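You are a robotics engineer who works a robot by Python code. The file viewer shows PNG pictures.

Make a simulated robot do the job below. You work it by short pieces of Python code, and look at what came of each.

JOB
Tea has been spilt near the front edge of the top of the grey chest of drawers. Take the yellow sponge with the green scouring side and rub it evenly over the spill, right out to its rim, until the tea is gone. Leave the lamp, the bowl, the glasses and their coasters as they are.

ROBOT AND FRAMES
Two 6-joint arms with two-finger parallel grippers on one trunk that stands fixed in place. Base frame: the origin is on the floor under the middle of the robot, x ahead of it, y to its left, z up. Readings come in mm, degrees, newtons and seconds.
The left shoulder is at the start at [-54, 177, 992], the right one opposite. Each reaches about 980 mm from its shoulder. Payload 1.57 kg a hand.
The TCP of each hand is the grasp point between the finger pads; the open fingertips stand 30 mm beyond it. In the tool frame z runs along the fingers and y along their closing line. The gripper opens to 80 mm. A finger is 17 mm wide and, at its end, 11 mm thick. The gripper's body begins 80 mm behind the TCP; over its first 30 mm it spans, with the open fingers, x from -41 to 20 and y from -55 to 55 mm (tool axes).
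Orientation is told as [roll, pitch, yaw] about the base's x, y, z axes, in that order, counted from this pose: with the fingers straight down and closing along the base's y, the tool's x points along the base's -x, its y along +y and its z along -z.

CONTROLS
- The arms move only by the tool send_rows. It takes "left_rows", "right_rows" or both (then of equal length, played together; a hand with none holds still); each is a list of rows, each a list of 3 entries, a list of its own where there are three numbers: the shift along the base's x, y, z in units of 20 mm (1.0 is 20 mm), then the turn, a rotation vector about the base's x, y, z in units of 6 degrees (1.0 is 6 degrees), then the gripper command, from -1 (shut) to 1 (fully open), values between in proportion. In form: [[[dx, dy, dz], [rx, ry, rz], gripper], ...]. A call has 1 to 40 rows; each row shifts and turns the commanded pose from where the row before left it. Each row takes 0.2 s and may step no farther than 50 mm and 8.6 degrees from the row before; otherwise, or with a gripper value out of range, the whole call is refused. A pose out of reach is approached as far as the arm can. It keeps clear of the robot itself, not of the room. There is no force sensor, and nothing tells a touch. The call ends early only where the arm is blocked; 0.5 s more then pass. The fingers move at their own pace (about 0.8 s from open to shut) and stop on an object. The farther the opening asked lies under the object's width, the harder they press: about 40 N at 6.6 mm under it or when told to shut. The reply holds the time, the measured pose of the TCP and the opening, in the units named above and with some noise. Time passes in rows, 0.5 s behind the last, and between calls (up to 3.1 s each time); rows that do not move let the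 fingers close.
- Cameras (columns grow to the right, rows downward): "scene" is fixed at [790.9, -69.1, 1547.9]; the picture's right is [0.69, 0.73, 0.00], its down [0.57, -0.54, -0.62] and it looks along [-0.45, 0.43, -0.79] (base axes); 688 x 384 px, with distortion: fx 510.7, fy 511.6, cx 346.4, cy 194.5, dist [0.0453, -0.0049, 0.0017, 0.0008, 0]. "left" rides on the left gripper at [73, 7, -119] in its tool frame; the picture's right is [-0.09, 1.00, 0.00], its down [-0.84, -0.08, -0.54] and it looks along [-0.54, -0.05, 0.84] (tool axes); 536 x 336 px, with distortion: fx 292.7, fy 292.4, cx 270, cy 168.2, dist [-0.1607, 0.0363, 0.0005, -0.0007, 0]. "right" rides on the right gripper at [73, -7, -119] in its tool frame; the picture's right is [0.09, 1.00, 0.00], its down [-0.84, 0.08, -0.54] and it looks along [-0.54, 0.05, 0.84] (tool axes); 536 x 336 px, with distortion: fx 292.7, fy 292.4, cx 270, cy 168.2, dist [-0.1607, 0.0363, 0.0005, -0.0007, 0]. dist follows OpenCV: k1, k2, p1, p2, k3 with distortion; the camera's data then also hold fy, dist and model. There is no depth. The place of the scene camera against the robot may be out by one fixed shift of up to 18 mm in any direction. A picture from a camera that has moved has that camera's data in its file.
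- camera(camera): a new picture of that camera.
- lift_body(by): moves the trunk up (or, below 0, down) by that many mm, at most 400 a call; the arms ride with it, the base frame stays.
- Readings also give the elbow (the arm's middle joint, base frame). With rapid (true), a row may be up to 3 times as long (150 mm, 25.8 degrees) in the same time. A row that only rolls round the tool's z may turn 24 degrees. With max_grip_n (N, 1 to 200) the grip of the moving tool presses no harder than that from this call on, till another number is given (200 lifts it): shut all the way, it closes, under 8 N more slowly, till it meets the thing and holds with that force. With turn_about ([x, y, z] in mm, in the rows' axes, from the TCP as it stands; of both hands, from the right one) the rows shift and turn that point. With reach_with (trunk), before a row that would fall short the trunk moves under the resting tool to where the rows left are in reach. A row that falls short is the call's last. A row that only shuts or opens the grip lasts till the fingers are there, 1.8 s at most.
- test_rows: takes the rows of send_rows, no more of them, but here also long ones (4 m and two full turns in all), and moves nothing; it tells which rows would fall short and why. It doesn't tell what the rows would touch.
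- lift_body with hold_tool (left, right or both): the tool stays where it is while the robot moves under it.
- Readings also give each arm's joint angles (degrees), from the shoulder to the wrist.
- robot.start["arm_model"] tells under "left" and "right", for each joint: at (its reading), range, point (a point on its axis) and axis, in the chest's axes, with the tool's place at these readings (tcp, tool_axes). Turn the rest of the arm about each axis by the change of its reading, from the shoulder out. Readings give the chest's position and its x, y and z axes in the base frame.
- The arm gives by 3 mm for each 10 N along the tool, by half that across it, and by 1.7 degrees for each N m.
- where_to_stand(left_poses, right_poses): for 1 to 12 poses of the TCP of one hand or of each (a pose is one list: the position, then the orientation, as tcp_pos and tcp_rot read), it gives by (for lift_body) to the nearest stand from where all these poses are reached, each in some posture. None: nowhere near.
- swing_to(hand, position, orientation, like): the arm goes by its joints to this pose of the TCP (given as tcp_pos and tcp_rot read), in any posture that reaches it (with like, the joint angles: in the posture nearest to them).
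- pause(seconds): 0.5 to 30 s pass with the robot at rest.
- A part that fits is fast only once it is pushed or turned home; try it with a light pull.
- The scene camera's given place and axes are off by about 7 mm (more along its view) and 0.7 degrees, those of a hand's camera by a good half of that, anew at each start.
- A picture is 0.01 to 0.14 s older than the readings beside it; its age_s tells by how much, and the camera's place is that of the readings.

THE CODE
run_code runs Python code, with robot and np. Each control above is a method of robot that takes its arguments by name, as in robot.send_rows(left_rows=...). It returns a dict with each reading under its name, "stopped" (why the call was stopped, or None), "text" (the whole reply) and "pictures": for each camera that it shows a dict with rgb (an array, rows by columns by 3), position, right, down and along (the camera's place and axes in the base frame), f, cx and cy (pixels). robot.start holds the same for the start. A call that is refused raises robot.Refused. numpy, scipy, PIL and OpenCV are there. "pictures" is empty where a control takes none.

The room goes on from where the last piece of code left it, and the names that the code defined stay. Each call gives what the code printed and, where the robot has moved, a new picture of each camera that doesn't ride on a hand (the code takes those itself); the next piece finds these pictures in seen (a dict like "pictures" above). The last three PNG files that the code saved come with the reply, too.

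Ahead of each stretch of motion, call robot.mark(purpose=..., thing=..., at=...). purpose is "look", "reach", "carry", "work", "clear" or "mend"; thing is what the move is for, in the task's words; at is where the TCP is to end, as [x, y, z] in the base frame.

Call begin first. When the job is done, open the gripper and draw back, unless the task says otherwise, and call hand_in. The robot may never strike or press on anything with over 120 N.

Request:
begin()

```text
The code runs in /workdir/runs/start0.
time: 0.0
left_tcp_pos: [288.4, 297.1, 1067.2]
left_tcp_rot: [0.0, 0.0, -0.1]
left_gripper_width: 79.8
left_joint angles: [22.0, -16.2, 0.0, 88.0, 3.1, 82.4, -22.2]
left_elbow: [-95.7, 140.9, 1330.3]
right_tcp_pos: [519.0, -23.4, 1089.6]
right_tcp_rot: [0.0, 0.0, 0.0]
right_gripper_width: 80.1
right_joint angles: [-16.4, 23.6, 0.0, 75.4, -2.3, 82.2, 16.5]
right_elbow: [122.5, -137.1, 1284.3]
trunk travel left (down, up): [-275.0, 53.0]
chest position: [-83.6, -0.4, 996.7]
chest axes: [[0.9899, 0.0, -0.1418], [0.0, 1.0, 0.0], [0.1418, 0.0, 0.9899]]
at 0 s; pictures: scene
```

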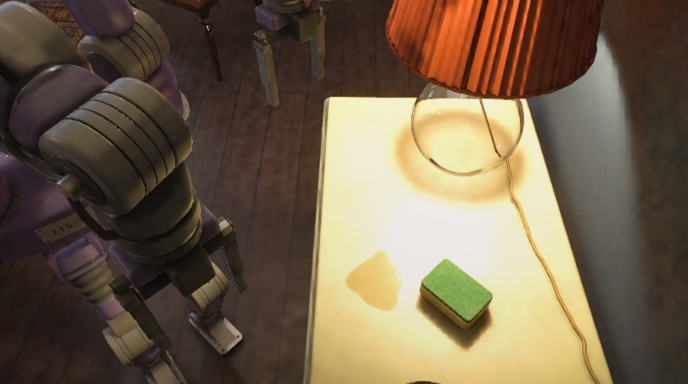

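```python
from PIL import Image
import cv2
print(robot.start.keys())
for k,v in robot.start.items():
    if k not in('pictures','text'): print(k, v)
pics={}
for c in ['scene','left','right']:
    r=robot.camera(camera=c)
    p=r['pictures'][c]; pics[c]=p
    print(c,{k:v for k,v in p.items() if k!='rgb'})
    im=Image.fromarray(p['rgb']); im.resize((im.width*2,im.height*2),Image.LANCZOS).save(f'{c}0.png')
```

```text
dict_keys(['stopped', 'text', 'time', 'left_tcp_pos', 'left_tcp_rot', 'left_gripper_width', 'left_joint angles', 'left_elbow', 'right_tcp_pos', 'right_tcp_rot', 'right_gripper_width', 'right_joint angles', 'right_elbow', 'trunk travel left (down, up)', 'chest position', 'chest axes', 'pictures', 'arm_model'])
stopped None
time 0.0
left_tcp_pos [288.4, 297.1, 1067.2]
left_tcp_rot [0.0, 0.0, -0.1]
left_gripper_width 79.8
left_joint angles [22.0, -16.2, 0.0, 88.0, 3.1, 82.4, -22.2]
left_elbow [-95.7, 140.9, 1330.3]
right_tcp_pos [519.0, -23.4, 1089.6]
right_tcp_rot [0.0, 0.0, 0.0]
right_gripper_width 80.1
right_joint angles [-16.4, 23.6, 0.0, 75.4, -2.3, 82.2, 16.5]
right_elbow [122.5, -137.1, 1284.3]
trunk travel left (down, up) [-275.0, 53.0]
chest position [-83.6, -0.4, 996.7]
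chest axes [[0.9899, 0.0, -0.1418], [0.0, 1.0, 0.0], [0.1418, 0.0, 0.9899]]
arm_model {'left': {'at': [21.99, -16.22, 0.0, 88.0, 3.07, 82.44, -22.19], 'range': [[-129.0, 129.0], [-52.0, 84.0], [0.0, 0.0], [28.0, 167.0], [-164.0, 164.0], [-115.0, 115.0], [-172.0, 172.0]], 'point': [[30.0, 176.6, -161.9], [30.0, 176.6, 0.0], [3.3, 165.8, 98.9], [-58.9, 140.7, 329.5], [234.7, 259.2, 340.6], [327.4, 296.7, 340.6], [336.6, 296.7, 276.3]], 'axis': [[0.0, 0.0, 1.0], [0.0, 0.0, 0.0], [0.0, 0.0, 0.0], [0.0, 0.0, 0.0], [-0.9272, -0.3745, 0.0], [-0.3739, 0.9259, -0.0535], [-0.1419, -0.0001, 0.9899]], 'slides': [False, False, False, False, False, False, False], 'tcp': [358.6, 296.7, 122.8], 'tool_axes': [[-0.9899, -0.0001, -0.1419], [-0.0001, 1.0, 0.0001], [0.1419, 0.0001, -0.9899]]}, 'right': {'at': [-16.38, 23.64, 0.0, 75.39, -2.32, 82.17, 16.54], 'range': [[-129.0, 129.0], [-52.0, 84.0], [0.0, 0.0], [28.0, 167.0], [-164.0, 164.0], [-115.0, 115.0], [-172.0, 172.0]], 'point': [[30.0, -176.6, -161.9], [30.0, -176.6, 0.0], [69.6, -164.9, 94.3], [162.0, -137.8, 314.4], [456.2, -51.3, 394.3], [552.1, -23.1, 394.3], [561.3, -23.1, 330.0]], 'axis': [[0.0, 0.0, -1.0], [0.0, 0.0, 0.0], [0.0, 0.0, 0.0], [0.0, 0.0, 0.0], [0.9594, 0.282, 0.0], [-0.2817, 0.9586, -0.0404], [0.142, 0.0, -0.9899]], 'slides': [False, False, False, False, False, False, False], 'tcp': [583.4, -23.1, 176.5], 'tool_axes': [[-0.9899, 0.0, -0.142], [0.0, 1.0, 0.0], [0.142, 0.0, -0.9899]]}}
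scene {'position': array([ 790.9,  -69.1, 1547.9]), 'right': array([0.6877, 0.726 , 0.    ]), 'down': array([ 0.5704, -0.5403, -0.6187]), 'along': array([-0.4491,  0.4255, -0.7857]), 'f': 510.7, 'cx': 346.4, 'cy': 194.5, 'fy': 511.6, 'dist': array([ 0.0453, -0.0049,  0.0017,  0.0008,  0.    ]), 'model': 'radial', 'age_s': 0.077}
left {'position': array([ 214.7,  304.8, 1186.2]), 'right': array([ 9.090e-02,  9.959e-01, -4.000e-04]), 'down': array([ 0.837 , -0.0763,  0.5419]), 'along': array([ 0.5396, -0.0496, -0.8404]), 'f': 292.7, 'cx': 270.0, 'cy': 168.2, 'fy': 292.4, 'dist': array([-0.1607,  0.0363,  0.0005, -0.0007,  0.    ]), 'model': 'radial', 'age_s': 0.026}
right {'position': array([ 443.8,  -30.3, 1208. ]), 'right': array([-9.140e-02,  9.959e-01, -3.000e-04]), 'down': array([0.8362, 0.0769, 0.5431]), 'along': array([ 0.5408,  0.0493, -0.8397]), 'f': 292.7, 'cx': 270.0, 'cy': 168.2, 'fy': 292.4, 'dist': array([-0.1607,  0.0363,  0.0005, -0.0007,  0.    ]), 'model': 'radial', 'age_s': 0.018}
at 0 s; pictures: scene0.png, left0.png, right0.png
```

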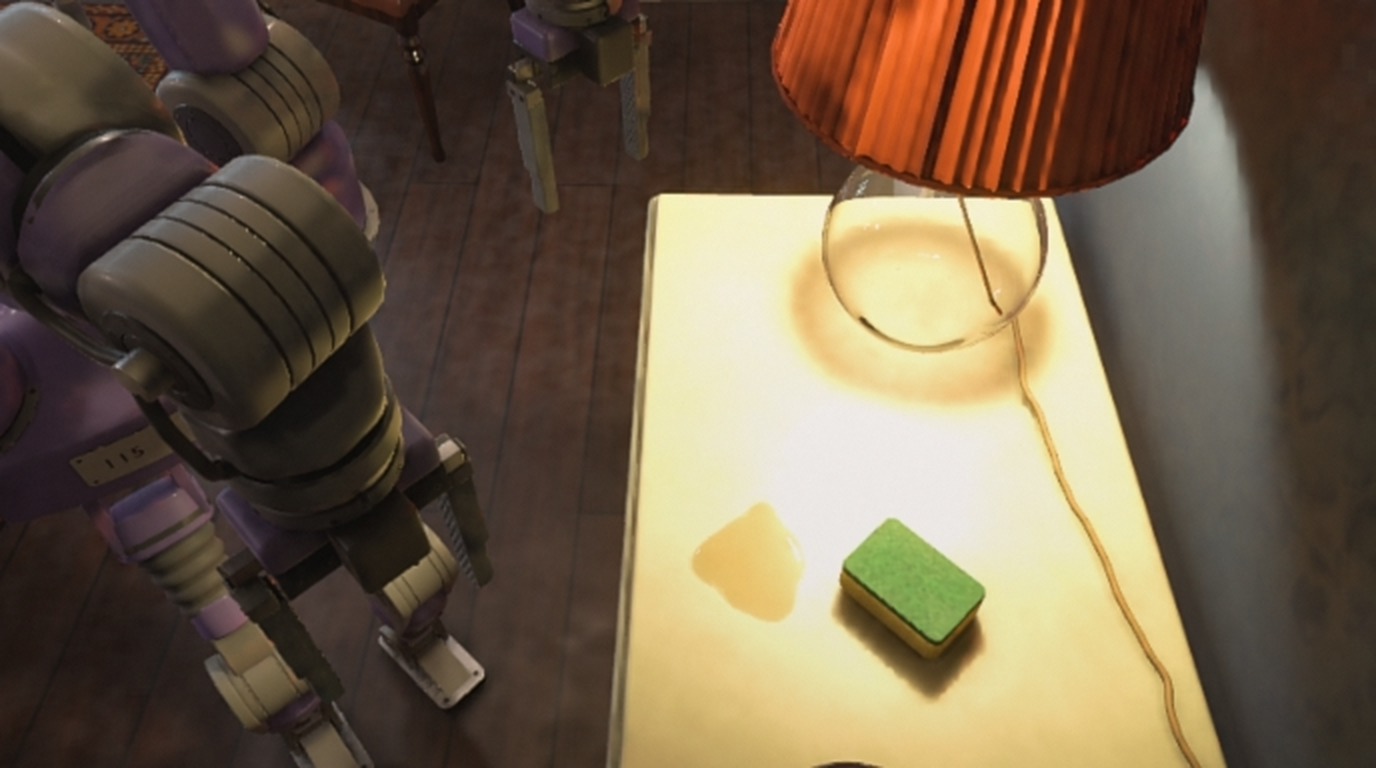

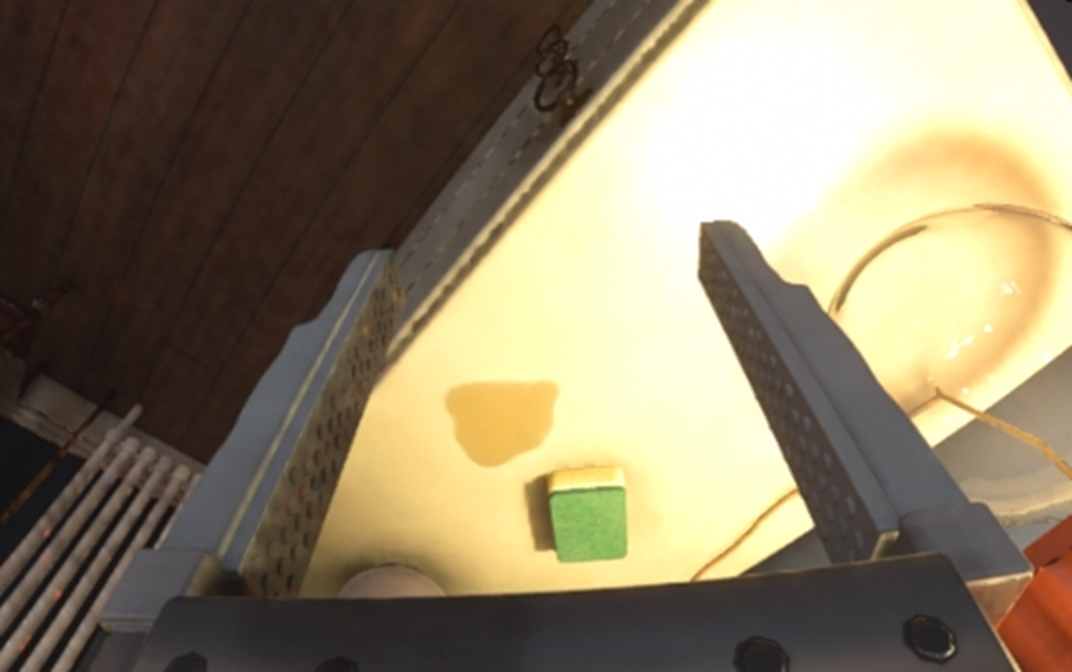

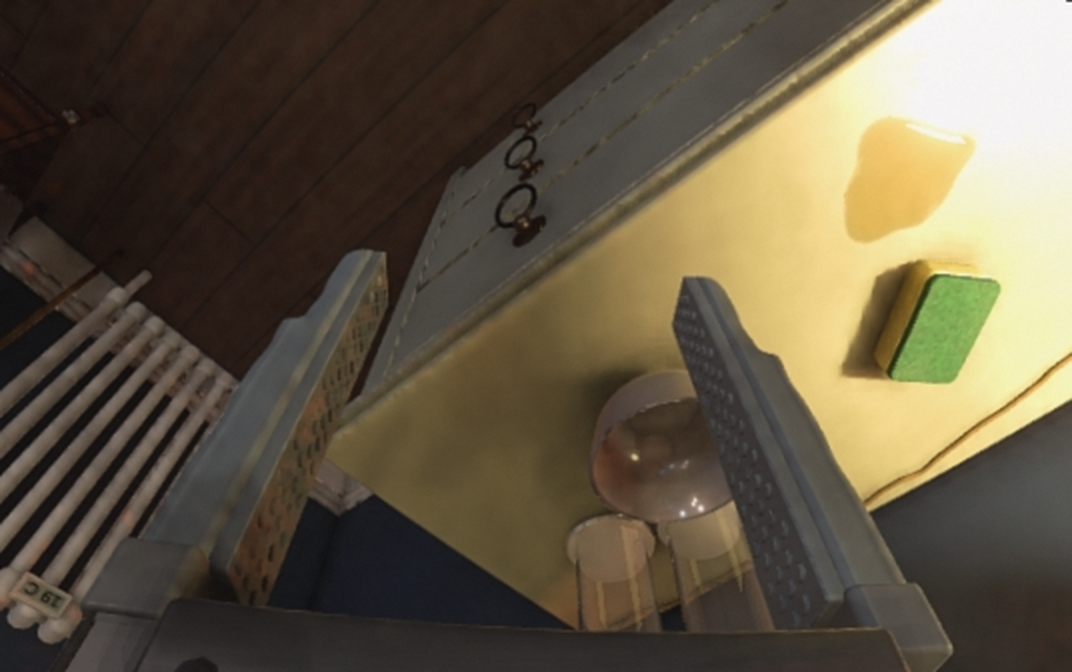

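```python
def K(p): return np.array([[p['f'],0,p['cx']],[0,p['fy'],p['cy']],[0,0,1.]])
def Rm(p):
    R=np.array([p['right'],p['down'],p['along']]).T
    u,s,vt=np.linalg.svd(R); return u@vt
def ray(p,uv):
    uv=np.array(uv,float).reshape(-1,1,2)
    n=cv2.undistortPointsIter(uv,K(p),np.array(p['dist'],float),None,None,(3,100,1e-9)).reshape(-1,2)
    d=np.c_[n,np.ones(len(n))]@Rm(p).T
    return d/np.linalg.norm(d,axis=1,keepdims=True)
def onz(p,uv,z):
    d=ray(p,uv); o=np.array(p['position'],float)
    return o+d*((z-o[2])/d[:,2:3])
def proj(p,X):
    X=np.array(X,float).reshape(-1,3)
    c=(X-p['position'])@Rm(p)
    uv,_=cv2.projectPoints(c,np.zeros(3),np.zeros(3),K(p),np.array(p['dist'],float))
    return uv.reshape(-1,2)
def tri(obs):
    A=np.zeros((3,3));b=np.zeros(3)
    for p,uv in obs:
        d=ray(p,uv)[0];M=np.eye(3)-np.outer(d,d);A+=M;b+=M@p['position']
    X=np.linalg.solve(A,b)
    return X,[np.round(proj(p,X)[0]-uv,1) for p,uv in obs]
from PIL import ImageDraw
def crop(p,box,s,name,grid=10,pts=None):
    im=Image.fromarray(p['rgb']).crop(box); im=im.resize((im.width*s,im.height*s),Image.BICUBIC)
    d=ImageDraw.Draw(im)
    if grid:
        for x in range((box[0]//grid+1)*grid,box[2],grid):
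            X=(x-box[0]+.5)*s; d.line([X,0,X,8],fill=(0,0,255)); d.text((X+2,8),str(x),fill=(0,0,255))
            for y in range((box[1]//grid+1)*grid,box[3],grid):
                Y=(y-box[1]+.5)*s; d.ellipse([X-1,Y-1,X+1,Y+1],fill=(0,0,255))
        for y in range((box[1]//grid+1)*grid,box[3],grid):
            Y=(y-box[1]+.5)*s; d.line([0,Y,8,Y],fill=(0,0,255)); d.text((10,Y-5),str(y),fill=(0,0,255))
    if pts is not None:
        for u,v in pts:
            X=(u-box[0]+.5)*s;Y=(v-box[1]+.5)*s; d.ellipse([X-2,Y-2,X+2,Y+2],fill=(255,0,0))
    im.save(name)
crop(pics['scene'],(335,235,505,355),7,'a.png')
crop(pics['left'],(210,175,330,295),8,'b.png')
crop(pics['right'],(405,45,520,205),7,'c.png')
```

```text
at 0 s; pictures: a.png, b.png, c.png
```

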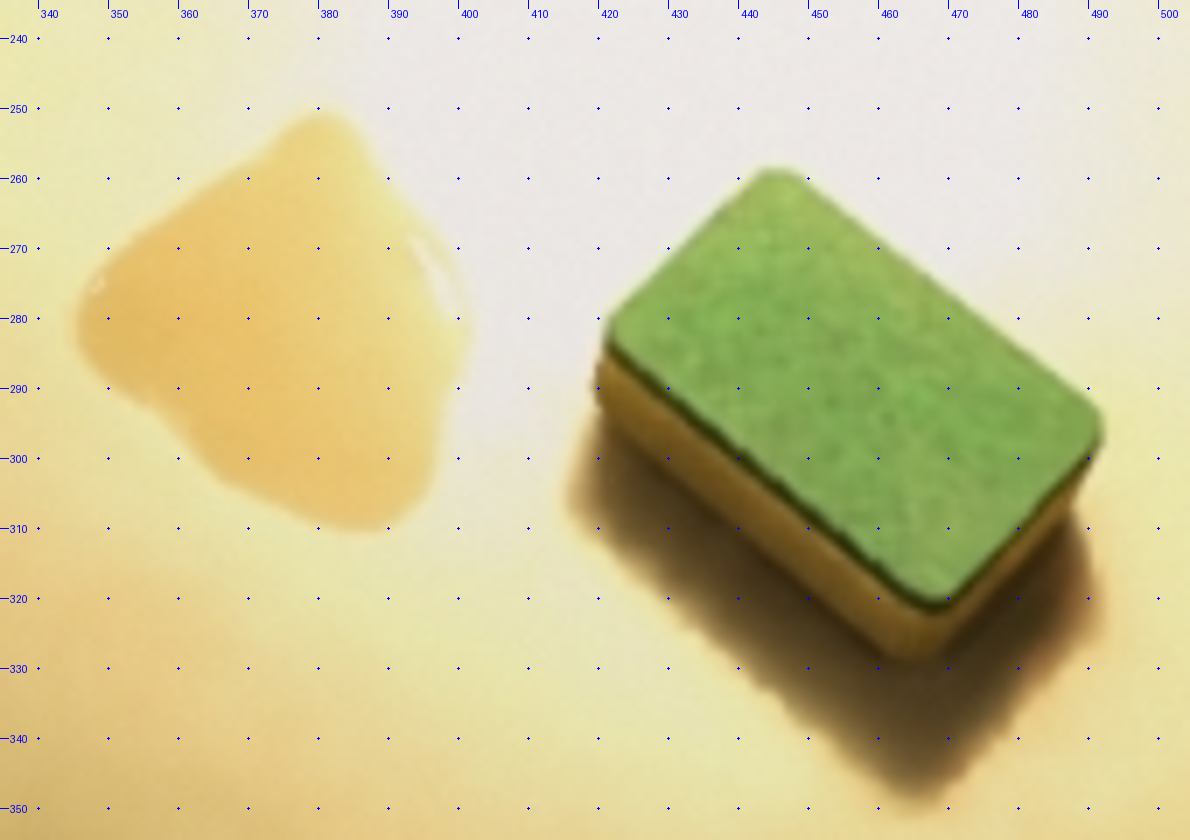

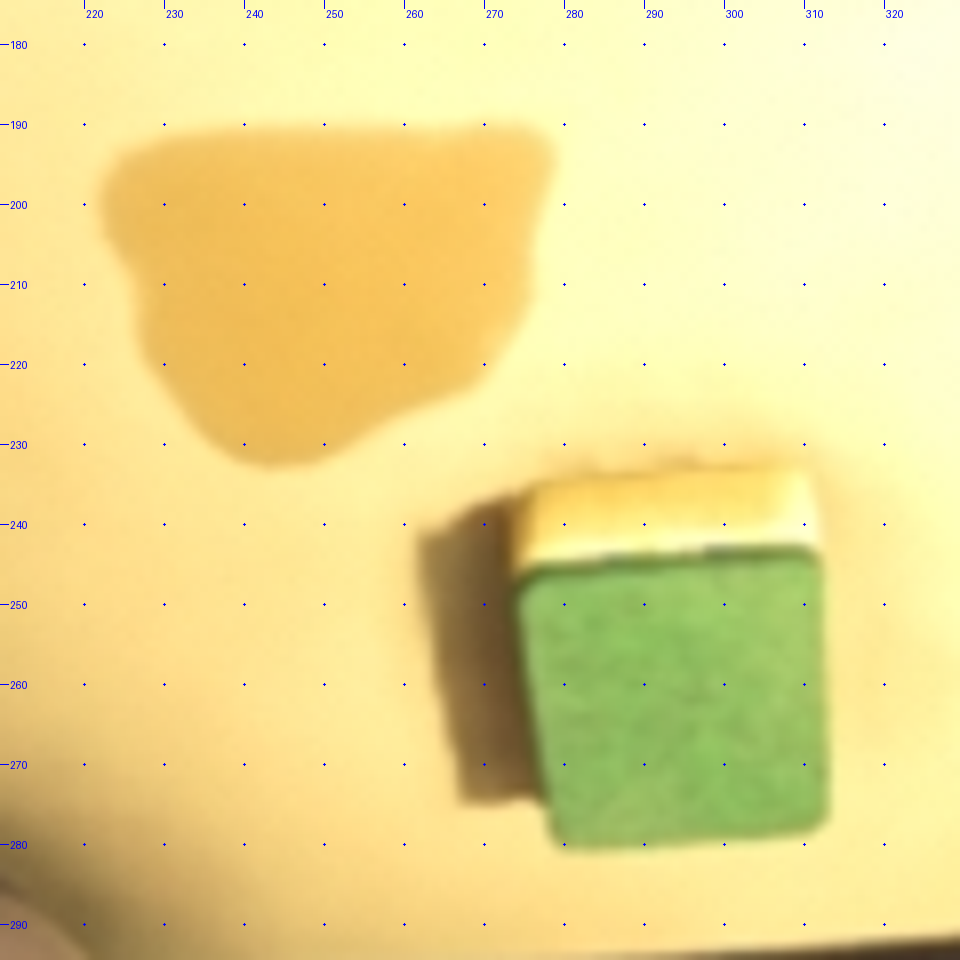

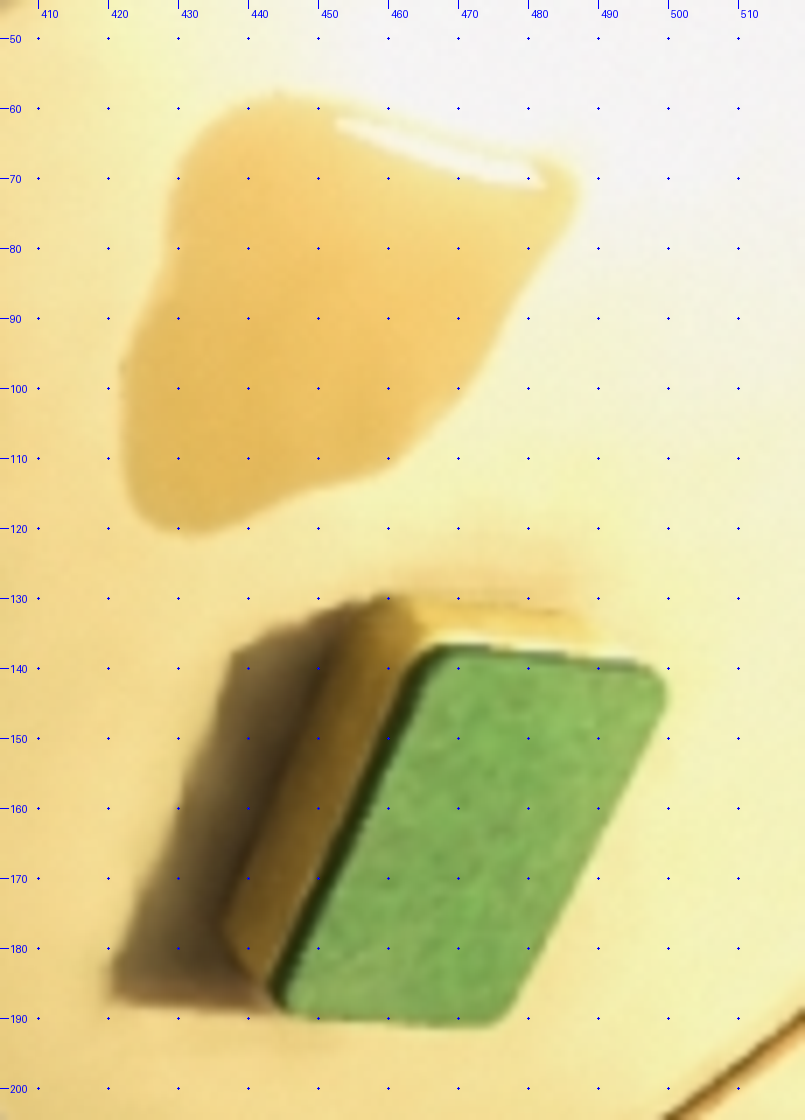

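```python
S=[(419.5,281.5),(445,256.5),(494.5,294.5),(468.5,322.5)]
L=[(274,247),(312,244.3),(313.5,278.7),(278.7,281.5)]
R=[(467,137.7),(502.5,140),(475.5,191.5),(443.5,190)]
ps,pl,pr=pics['scene'],pics['left'],pics['right']
for s,l,r in zip(S,L,R):
    print('all',*tri([(ps,s),(pl,l),(pr,r)]))
    print('  LR',*tri([(pl,l),(pr,r)]))
    print('  SL',*tri([(ps,s),(pl,l)]))
    print('  SR',*tri([(ps,s),(pr,r)]))
print('spill')
for s,l,r in [((380.5,251),(277.5,191.5),(486.5,69)),((388,310),(243,233),(429,121)),((346,280),(224,195),(438,60))]:
    print('all',*tri([(ps,s),(pl,l),(pr,r)]))
    print('  LR',*tri([(pl,l),(pr,r)]))
```

```text
all [592.5297261  275.99917348 847.54539075] [array([1.3, 0.3]), array([-0.6,  0.8]), array([ 0.3, -1.8])]
  LR [595.23360661 277.50187167 845.07646089] [array([0.4, 0.7]), array([-0.4, -0.8])]
  SL [590.87604055 276.31142137 846.75539499] [array([ 0.5, -0.3]), array([-0.5, -0.2])]
  SR [592.75132552 271.70362357 853.7898852 ] [array([-0. ,  0.1]), array([ 0.1, -0. ])]
all [589.97856456 339.82647905 848.13893206] [array([ 1.3, -0.6]), array([-0.9,  0.1]), array([-0.2, -0.9])]
  LR [591.50385303 341.63048843 847.08680018] [array([0.1, 0.2]), array([-0.1, -0.2])]
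  SL [589.33295464 339.8462794  847.38147047] [array([ 0.9, -0.6]), array([-0.9, -0.4])]
  SR [589.96358016 335.96032627 852.14642951] [array([ 0.1, -0.5]), array([-0.5,  0. ])]
all [685.45290441 341.02187861 849.39480516] [array([2.2, 0.6]), array([-1.5,  0.5]), array([ 1.4, -1.9])]
  LR [692.19612829 344.71524435 844.41701172] [array([0.2, 0.3]), array([-0.2, -0.3])]
  SL [682.93972604 342.01104451 848.98494574] [array([ 1.1, -0.8]), array([-1. , -0.5])]
  SR [684.29279533 333.98865723 856.87530285] [array([-0.2,  0.7]), array([0.7, 0. ])]
all [686.24037491 276.1659773  850.64709663] [array([1.8, 0.6]), array([-1. ,  0.7]), array([ 0.9, -1.9])]
  LR [691.60979708 278.39605827 846.61997408] [array([0.3, 0.6]), array([-0.4, -0.7])]
  SL [684.12685667 277.01963463 849.74406107] [array([ 0.9, -0.5]), array([-0.7, -0.3])]
  SR [685.23979963 270.94311464 857.67525291] [array([-0.1,  0.4]), array([0.4, 0. ])]
spill
all [498.49594293 289.25115696 813.3464133 ] [array([ 1. , -0.5]), array([-1. , -0.4]), array([-0.2, -0.1])]
  LR [499.04291619 290.41320829 812.98407031] [array([-0.2, -0.3]), array([0.2, 0.4])]
all [584.02116053 220.90419937 818.64073789] [array([ 2.7, -0.7]), array([-1.2,  1. ]), array([-0.7, -2.6])]
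  LR [587.12594552 223.57300151 815.94614205] [array([0.6, 1. ]), array([-0.6, -1.3])]
all [498.20362599 205.82573332 815.84812148] [array([-0.7,  0. ]), array([0.9, 0.6]), array([-0.4, -0.3])]
  LR [497.54493733 205.25905484 816.59271198] [array([0.4, 0.6]), array([-0.4, -0.7])]
at 0 s; pictures: none, as the robot has not moved
```

```python
def ortho(p,z,x0=300,x1=950,y0=-100,y1=700,s=1.0,grid=50):
    # image: up = +x, left = +y
    xs=np.arange(x1,x0,-1/s); ys=np.arange(y1,y0,-1/s)
    X,Y=np.meshgrid(xs,ys,indexing='ij')
    P=np.stack([X,Y,np.full_like(X,z)],-1).reshape(-1,3)
    c=(P-p['position'])@Rm(p)
    n=c[:,:2]/c[:,2:]; r2=(n**2).sum(1); k1,k2,p1,p2,k3=p['dist']
    f=1+k1*r2+k2*r2**2
    u=p['f']*(n[:,0]*f+2*p1*n[:,0]*n[:,1]+p2*(r2+2*n[:,0]**2))+p['cx']
    v=p['fy']*(n[:,1]*f+p1*(r2+2*n[:,1]**2)+2*p2*n[:,0]*n[:,1])+p['cy']
    u[c[:,2]<=0]=-100
    a=cv2.remap(p['rgb'],u.reshape(X.shape).astype('f4'),v.reshape(X.shape).astype('f4'),cv2.INTER_CUBIC)
    if not grid: return a
    im=Image.fromarray(a); d=ImageDraw.Draw(im)
    for x in range(int(np.ceil(x0/grid))*grid,x1,grid):
        d.text((2,(x1-x)*s-5),str(x),fill=(0,0,255))
        for y in range(int(np.ceil(y0/grid))*grid,y1,grid):
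            U,V=(y1-y)*s,(x1-x)*s; d.line([U-3,V,U+3,V],fill=(0,0,255)); d.line([U,V-3,U,V+3],fill=(0,0,255))
    for y in range(int(np.ceil(y0/grid))*grid,y1,grid): d.text(((y1-y)*s-8,2),str(y),fill=(0,0,255))
    return im
for n,p in zip('abc',(ps,pl,pr)): ortho(p,815,200,1150,-250,900,1.0).save(n+'.png')
```

```text
at 0 s; pictures: a.png, b.png, c.png
```

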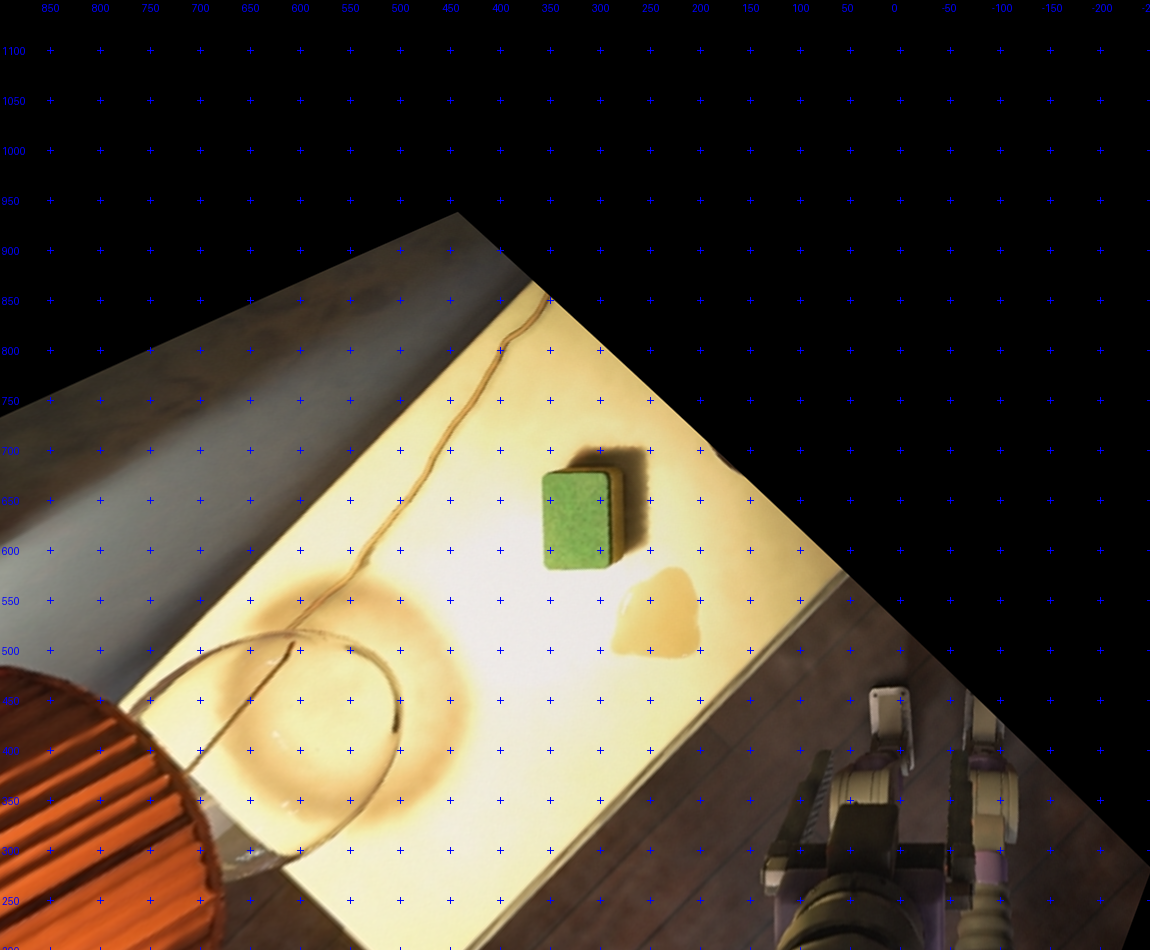

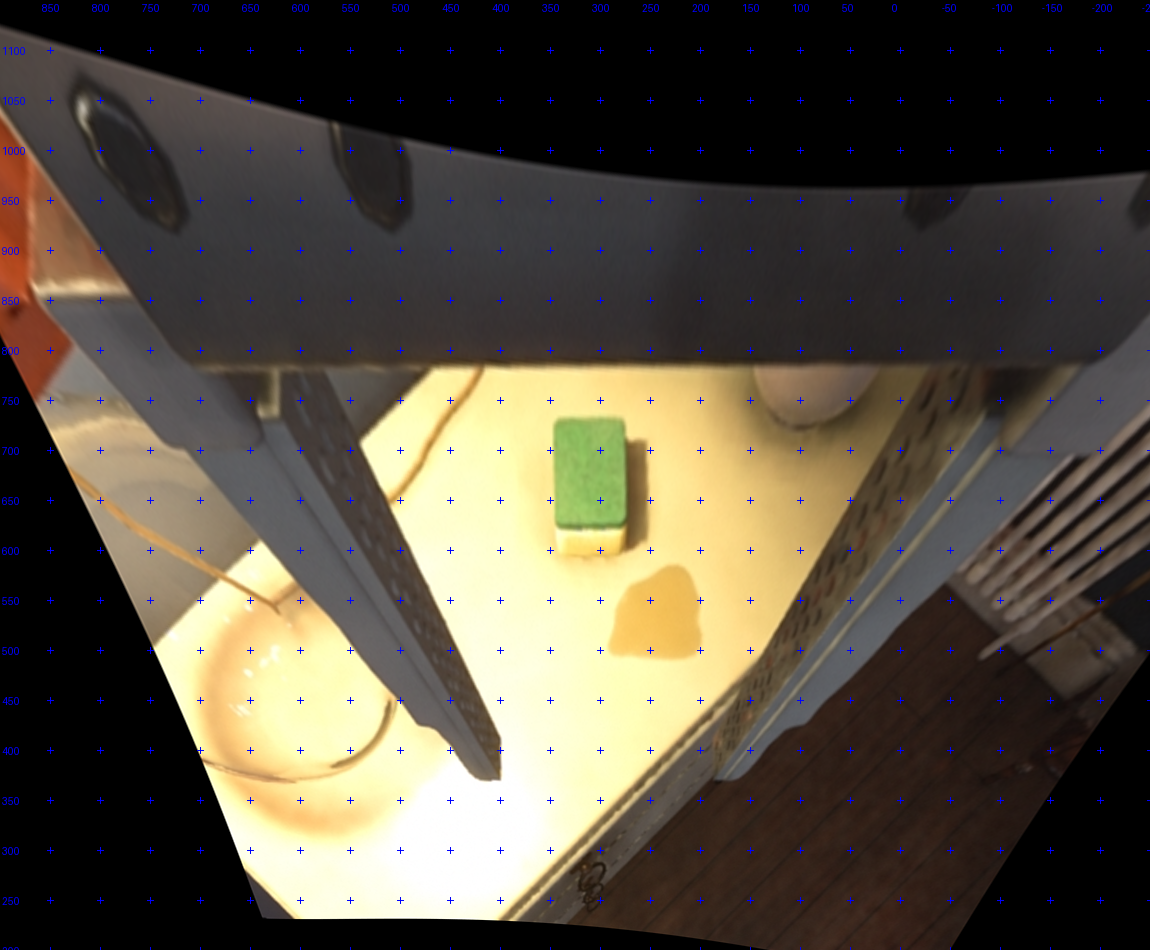

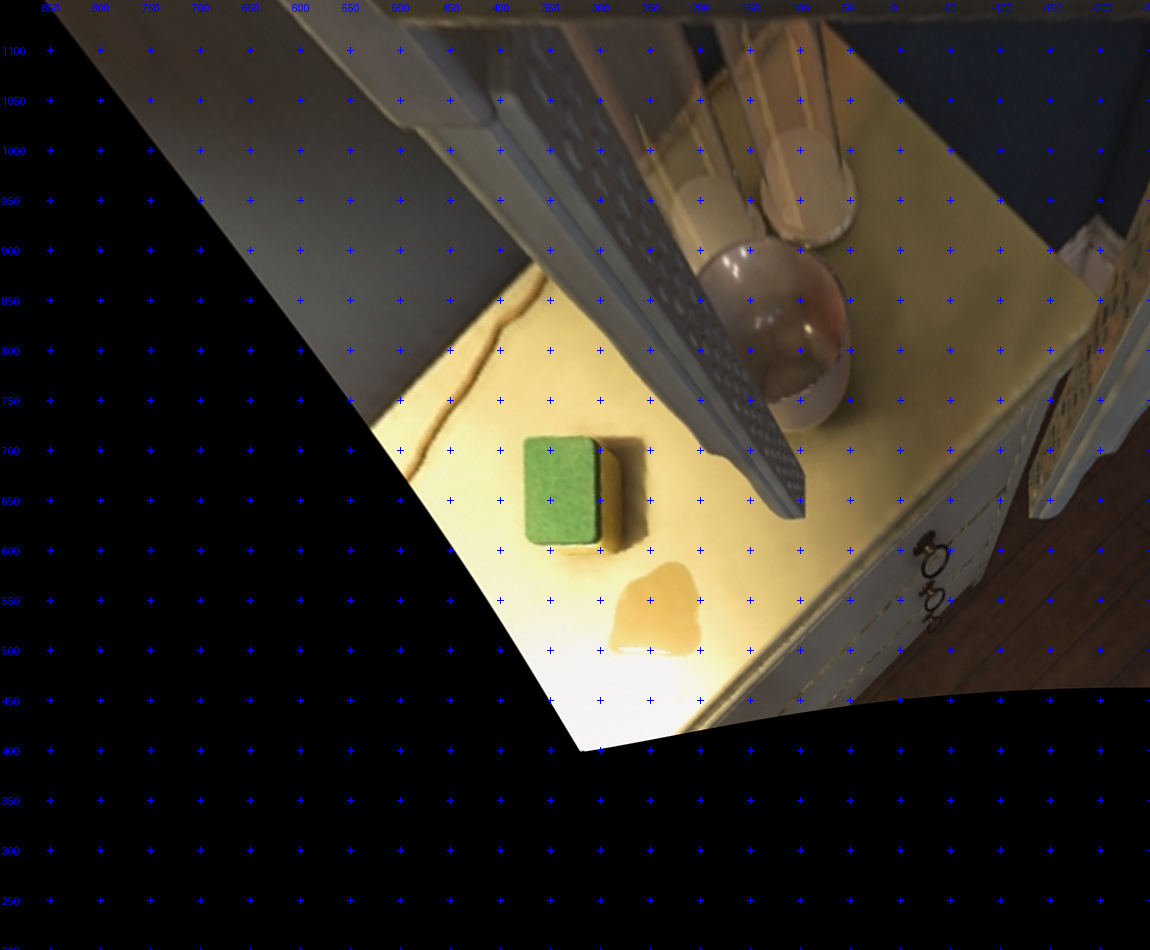

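```python
rim=np.array([(773,62),(781,100),(810,138),(860,168),(930,190),(1000,197),(1060,194),(1120,177),(1170,147),(1192,110)])/2
from scipy.optimize import least_squares
for z in [1000,1050,1080,1100,1120,1150,1200]:
    P=onz(ps,rim,z)[:,:2]
    r=least_squares(lambda q:np.linalg.norm(P-q[:2],axis=1)-q[2],[450,575,150])
    print(z,r.x.round(),np.abs(r.fun).max().round(1))
print(onz(ps,[(465,135)],815))
# shade in left camera
print(ray(pl,[(500,315),(515,275),(536,260)]))
```

```text
1000 [379. 672. 185.] 4.0
1050 [416. 604. 168.] 3.6
1080 [439. 563. 158.] 3.4
1100 [454. 536. 152.] 3.2
1120 [469. 509. 145.] 3.1
1150 [492. 469. 135.] 2.9
1200 [529. 401. 118.] 2.5
[[425.26189659 604.65643785 815.        ]]
[[ 0.75296248  0.55345103 -0.35600486]
 [ 0.67412388  0.60693797 -0.42093146]
 [ 0.62630359  0.6529771  -0.42586937]]
at 0 s; pictures: none, as the robot has not moved
```

```python
print(robot.where_to_stand(left_poses=[[642,309,940,0,0,0],[642,309,855,0,0,0],[500,210,850,0,0,0],[580,280,850,0,0,0]])['text'])
def bez(P,n):
    P=np.array(P,float); t=np.linspace(0,1,400)
    from math import comb
    m=len(P)-1
    C=sum(comb(m,i)*(t**i*(1-t)**(m-i))[:,None]*P[i] for i in range(m+1))
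    s=np.r_[0,np.cumsum(np.linalg.norm(np.diff(C,axis=0),axis=1))]
    u=np.linspace(0,1,n+1); e=0.75*(3*u**2-2*u**3)+0.25*u
    return np.stack([np.interp(e*s[-1],s,C[:,k]) for k in range(3)],1)
def mkrows(W,g,rot=(0,0,0)):
    D=np.diff(np.array(W,float),axis=0); n=len(D)
    g=np.broadcast_to(g,(n,))
    return [[(d/20).tolist(),(np.array(rot)/6/n).tolist(),float(gg)] for d,gg in zip(D,g)]
cmd=np.array([288.4,297.1,1067.2])
W=bez([cmd,[400,215,1010],[600,270,990],[641,309,935]],14)
print(W.round())
rows=mkrows(W,1)
print(robot.test_rows(left_rows=rows+[[[0,0,-2],[0,0,0],1]]*2)['text'])
```

```text
by: None
[[ 288.  297. 1067.]
 [ 297.  291. 1063.]
 [ 313.  282. 1056.]
 [ 335.  272. 1047.]
 [ 363.  263. 1037.]
 [ 395.  257. 1027.]
 [ 431.  255. 1017.]
 [ 468.  255. 1007.]
 [ 505.  260.  996.]
 [ 541.  266.  986.]
 [ 573.  275.  975.]
 [ 600.  285.  964.]
 [ 621.  295.  953.]
 [ 634.  303.  942.]
 [ 641.  309.  935.]]
every row is in reach
at 0 s; pictures: scene
```

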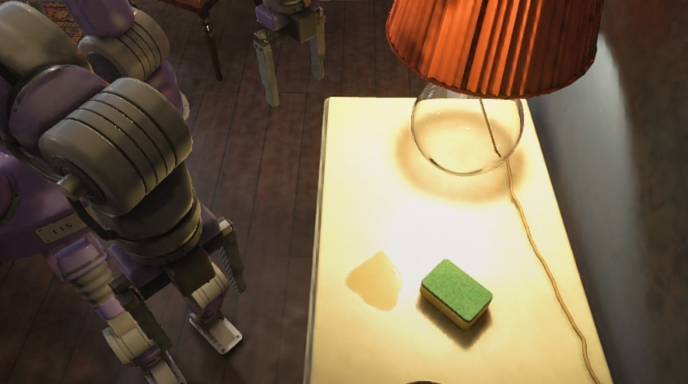

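```python
for q in [[642,309,940,0,0,0],[642,309,855,0,0,0],[500,210,850,0,0,0],[580,280,850,0,0,0]]:
    r=robot.where_to_stand(left_poses=[q]); print(q,r['text'])
Wt=[cmd,[450,255,1010],[641,309,935],[641,309,848],[641,309,880],[580,285,848],[500,285,848],[500,205,848],[580,205,848]]
print(robot.test_rows(left_rows=mkrows(Wt,1))['text'])
Wt=[cmd,[450,255,1010],[641,309,935],[641,309,848],[660,309,848],[680,309,848],[700,309,848],[720,309,848],[740,309,848]]
print(robot.test_rows(left_rows=mkrows(Wt,1))['text'])
```

```text
[642, 309, 940, 0, 0, 0] by: None
[642, 309, 855, 0, 0, 0] by: 0.0
[500, 210, 850, 0, 0, 0] by: 0.0
[580, 280, 850, 0, 0, 0] by: 0.0
every row is in reach
left hand would fall short: row 6, 7, 8 (row 6: the arm is stretched; short by 13.0 mm and 0.0 degrees; no clear posture reaches the last pose from here; it does with the tool turned by [0.0, -30.0, 0.0] degrees about the base axes; with reach_with the robot looks for a place from which the rows are in reach)
at 0 s; pictures: scene
```

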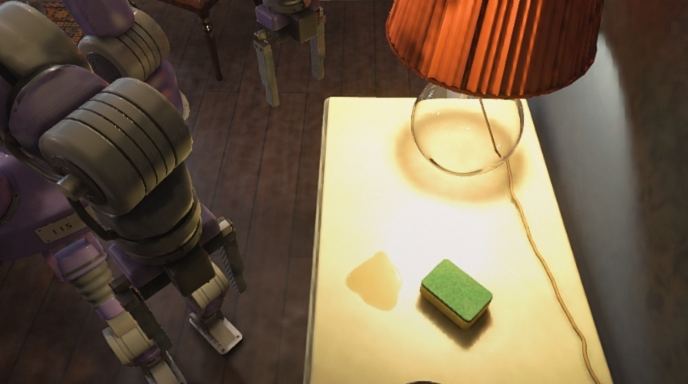

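```python
W=bez([cmd,[400,215,1010],[585,275,975],[634,308,912]],14)
rows=mkrows(W,1)
t=robot.test_rows(left_rows=rows)['text'];print(t)
assert 'every row' in t
robot.mark(purpose='reach',thing='yellow sponge with the green scouring side',at=[641,309,857])
r=robot.send_rows(left_rows=rows); cmd=W[-1].copy(); print(r['text'])
pl1=robot.camera(camera='left')['pictures']['left']
crop(pl1,(0,0,536,336),2,'a.png',grid=0)
pr1=robot.camera(camera='right')['pictures']['right']
crop(pr1,(0,0,536,336),2,'b.png',grid=0)
```

```text
every row is in reach
time: 3.3
left_tcp_pos: [634.2, 308.4, 912.7]
left_tcp_rot: [0.0, 0.0, -0.1]
left_gripper_width: 79.8
left_joint angles: [11.3, 48.9, 0.0, 88.0, 1.6, 82.1, -11.4]
left_elbow: [228.8, 227.7, 1180.6]
right_tcp_pos: [518.9, -23.4, 1089.6]
right_tcp_rot: [0.0, 0.0, 0.0]
right_gripper_width: 80.1
right_joint angles: [-16.4, 23.6, 0.0, 75.4, -2.3, 82.2, 16.5]
right_elbow: [122.5, -137.1, 1284.3]
left joints allow a turn about the tool's z of: [160.0, -180.0]
trunk travel left (down, up): [-275.0, 53.0]
chest position: [-83.7, -0.4, 996.7]
chest axes: [[0.9899, 0.0, -0.1418], [0.0, 1.0, 0.0], [0.1418, 0.0, 0.9899]]
at 3 s; pictures: scene, a.png, b.png
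```

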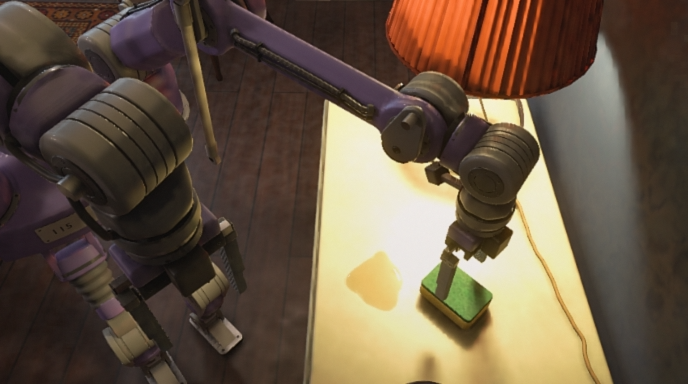

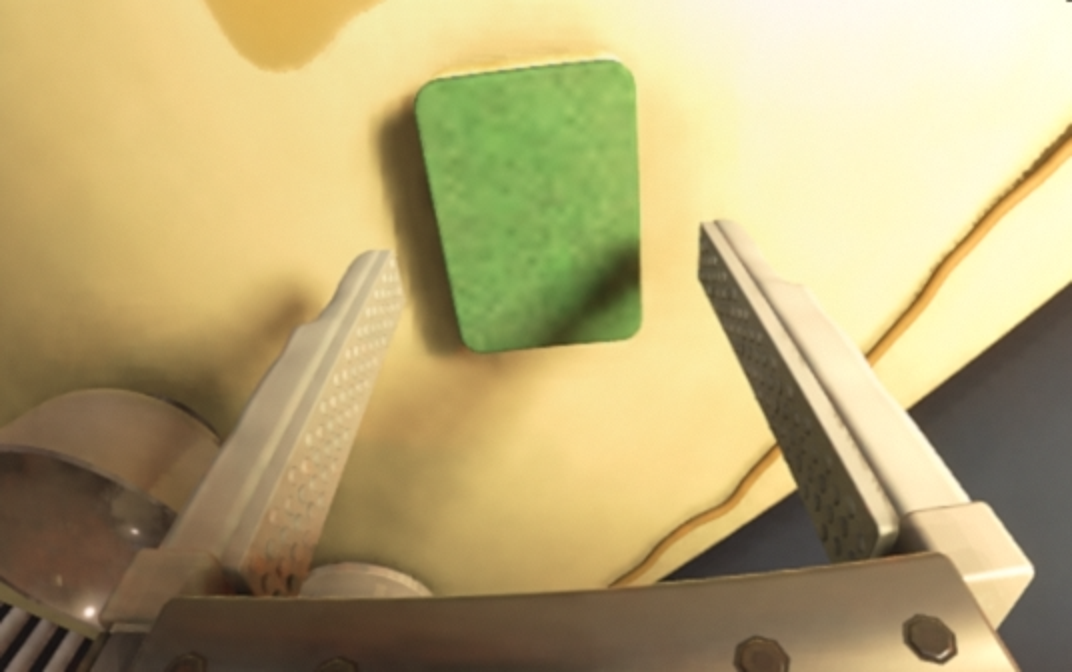

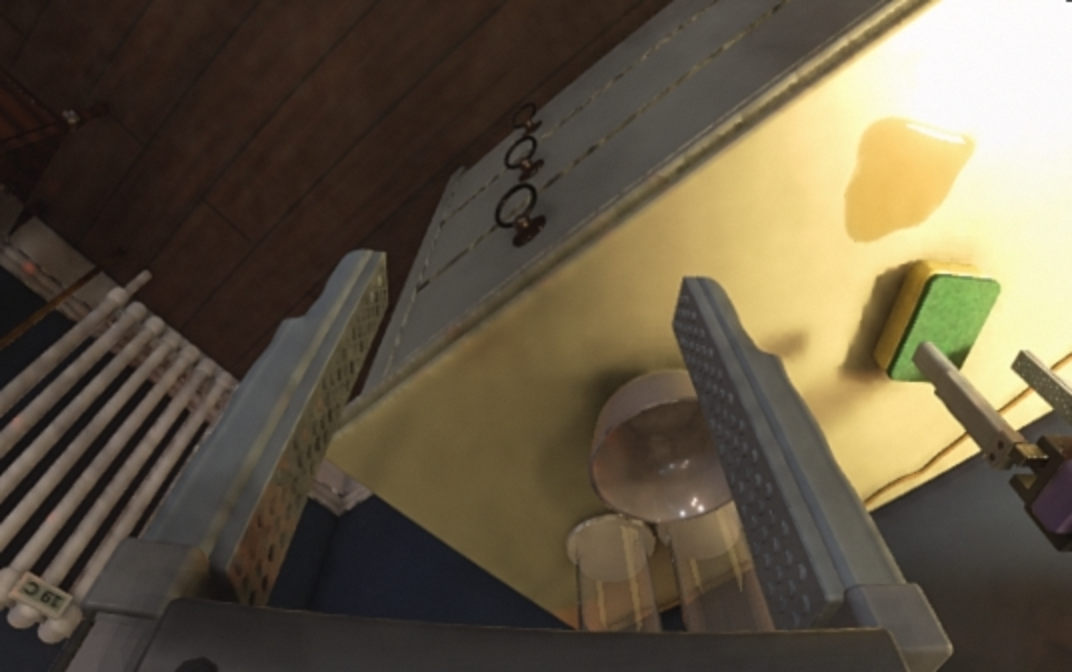

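```python
def green_contour(p,box):
    a=p['rgb'].astype(float); s=6
    sub=cv2.resize(a[box[1]:box[3],box[0]:box[2]],None,fx=s,fy=s,interpolation=cv2.INTER_CUBIC)
    m=((sub[...,1]-sub[...,0])>10)&(sub[...,1]>45)
    m=cv2.morphologyEx(m.astype('u1'),cv2.MORPH_OPEN,np.ones((7,7),'u1'))
    cs,_=cv2.findContours(m,cv2.RETR_EXTERNAL,cv2.CHAIN_APPROX_NONE)
    c=max(cs,key=cv2.contourArea)[:,0,:].astype(float)
    return (c+.5)/s-.5+box[:2]
C={'l1':(pl1,green_contour(pl1,(190,15,340,190))),'l0':(pl,green_contour(pl,(265,235,325,290))),'r0':(pr,green_contour(pr,(430,125,510,200))),'s':(ps,green_contour(ps,(410,250,500,330)))}
for z in [840,844,848,852]:
    for k,(p,c) in C.items():
        P=onz(p,c,z)[:,:2].astype('f4'); (cx,cy),(w,h),a=cv2.minAreaRect(P)
        print(z,k,np.round([cx,cy,w,h,a],1))
print('tip of spill',tri([(pl1,(141,35.5)),(pl,(243,233))]), tri([(pl1,(141,35.5)),(pr,(429,121))]))
ortho(pl1,846,540,760,200,420,4,20).save('a.png')
crop(pl1,(190,15,370,190),5,'b.png')
```

```text
840 l1 [636.3 306.7 102.9  70.7   0.8]
840 l0 [645.6 310.  104.1  67.1   1. ]
840 r0 [6.457e+02 3.161e+02 1.013e+02 6.940e+01 6.000e-01]
840 s [634.5 311.5  94.1  65.5   1.2]
844 l1 [634.7 306.9 100.7  69.2   0.8]
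844 l0 [640.6 309.9 102.9  66.3   1. ]
844 r0 [6.435e+02 3.124e+02 1.002e+02 6.860e+01 6.000e-01]
844 s [635.4 309.3  93.6  65.1   1.2]
848 l1 [633.2 307.1  98.6  67.7   0.8]
848 l0 [635.6 309.9 101.7  65.6   1. ]
848 r0 [6.413e+02 3.086e+02 9.910e+01 6.790e+01 6.000e-01]
848 s [636.3 307.2  93.   64.7   1.2]
852 l1 [631.6 307.2  96.4  66.2   0.8]
852 l0 [630.6 309.8 100.5  64.8   1. ]
852 r0 [6.391e+02 3.048e+02 9.800e+01 6.710e+01 6.000e-01]
852 s [637.2 305.   92.5  64.4   1.2]
tip of spill (array([577.88772863, 224.0869762 , 822.65318602]), [array([ 0.3, -0.1]), array([-0.1,  0.1])]) (array([582.27737249, 222.07593558, 821.94949535]), [array([-0.4,  6.5]), array([ 1.4, -2.7])])
at 3 s; pictures: a.png, b.png
```

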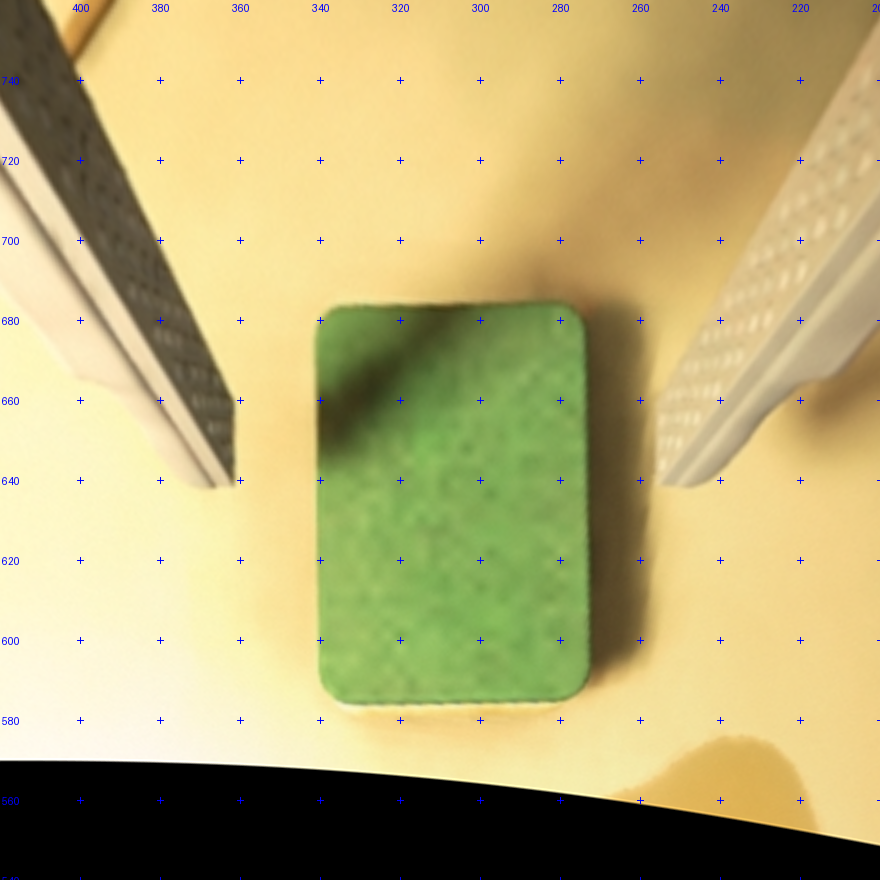

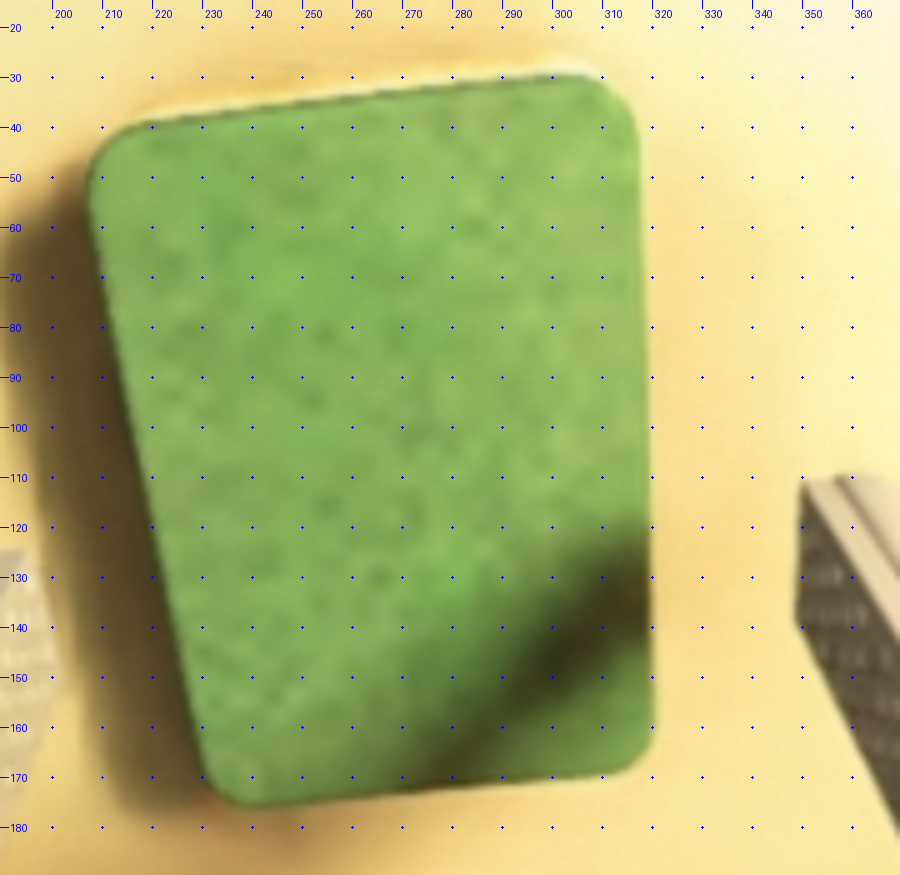

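```python
ps1=seen['scene']
tcp=np.array(r['left_tcp_pos']); tcpR=np.array(r['right_tcp_pos'])
def tips(t,w=79.9): return np.array([t+[sx*8.5,sy*w/2,-30] for sy in(-1,1) for sx in(-1,1)])
print(proj(pl1,tips(tcp)).round(1)); print(proj(pr1,tips(tcpR)).round(1)); print(proj(pr1,tips(tcp)).round(1)); print(proj(ps1,tips(tcp)).round(1))
def two(pa,ba,pb,bb,s,name,ptsa,ptsb):
    crop(pa,ba,s,'t1.png',pts=ptsa);crop(pb,bb,s,'t2.png',pts=ptsb)
    A,B=Image.open('t1.png'),Image.open('t2.png');im=Image.new('RGB',(A.width+B.width,max(A.height,B.height)));im.paste(A,(0,0));im.paste(B,(A.width,0));im.save(name)
    import os; os.remove('t1.png');os.remove('t2.png')
q=proj(pl1,tips(tcp)); two(pl1,(165,105,225,175),pl1,(330,95,390,165),10,'a.png',q,q)
q=proj(pr1,tips(tcpR)); two(pr1,(160,105,220,175),pr1,(320,120,380,190),10,'b.png',q,q)
two(pr1,(445,150,535,220),ps1,(425,240,495,310),8,'c.png',proj(pr1,tips(tcp)),proj(ps1,tips(tcp)))
```

```text
[[198.3 128. ]
 [204.6 154.2]
 [342.5 115.7]
 [341.6 143.1]]
[[199.3 118.5]
 [200.3 145.4]
 [341.9 130.5]
 [335.8 156.3]]
[[466.6 167.1]
 [461.7 176.9]
 [509.9 171.3]
 [504.6 180.5]]
[[437.4 288.1]
 [446.6 296. ]
 [471.9 255.4]
 [481.  262.6]]
at 3 s; pictures: a.png, b.png, c.png
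```

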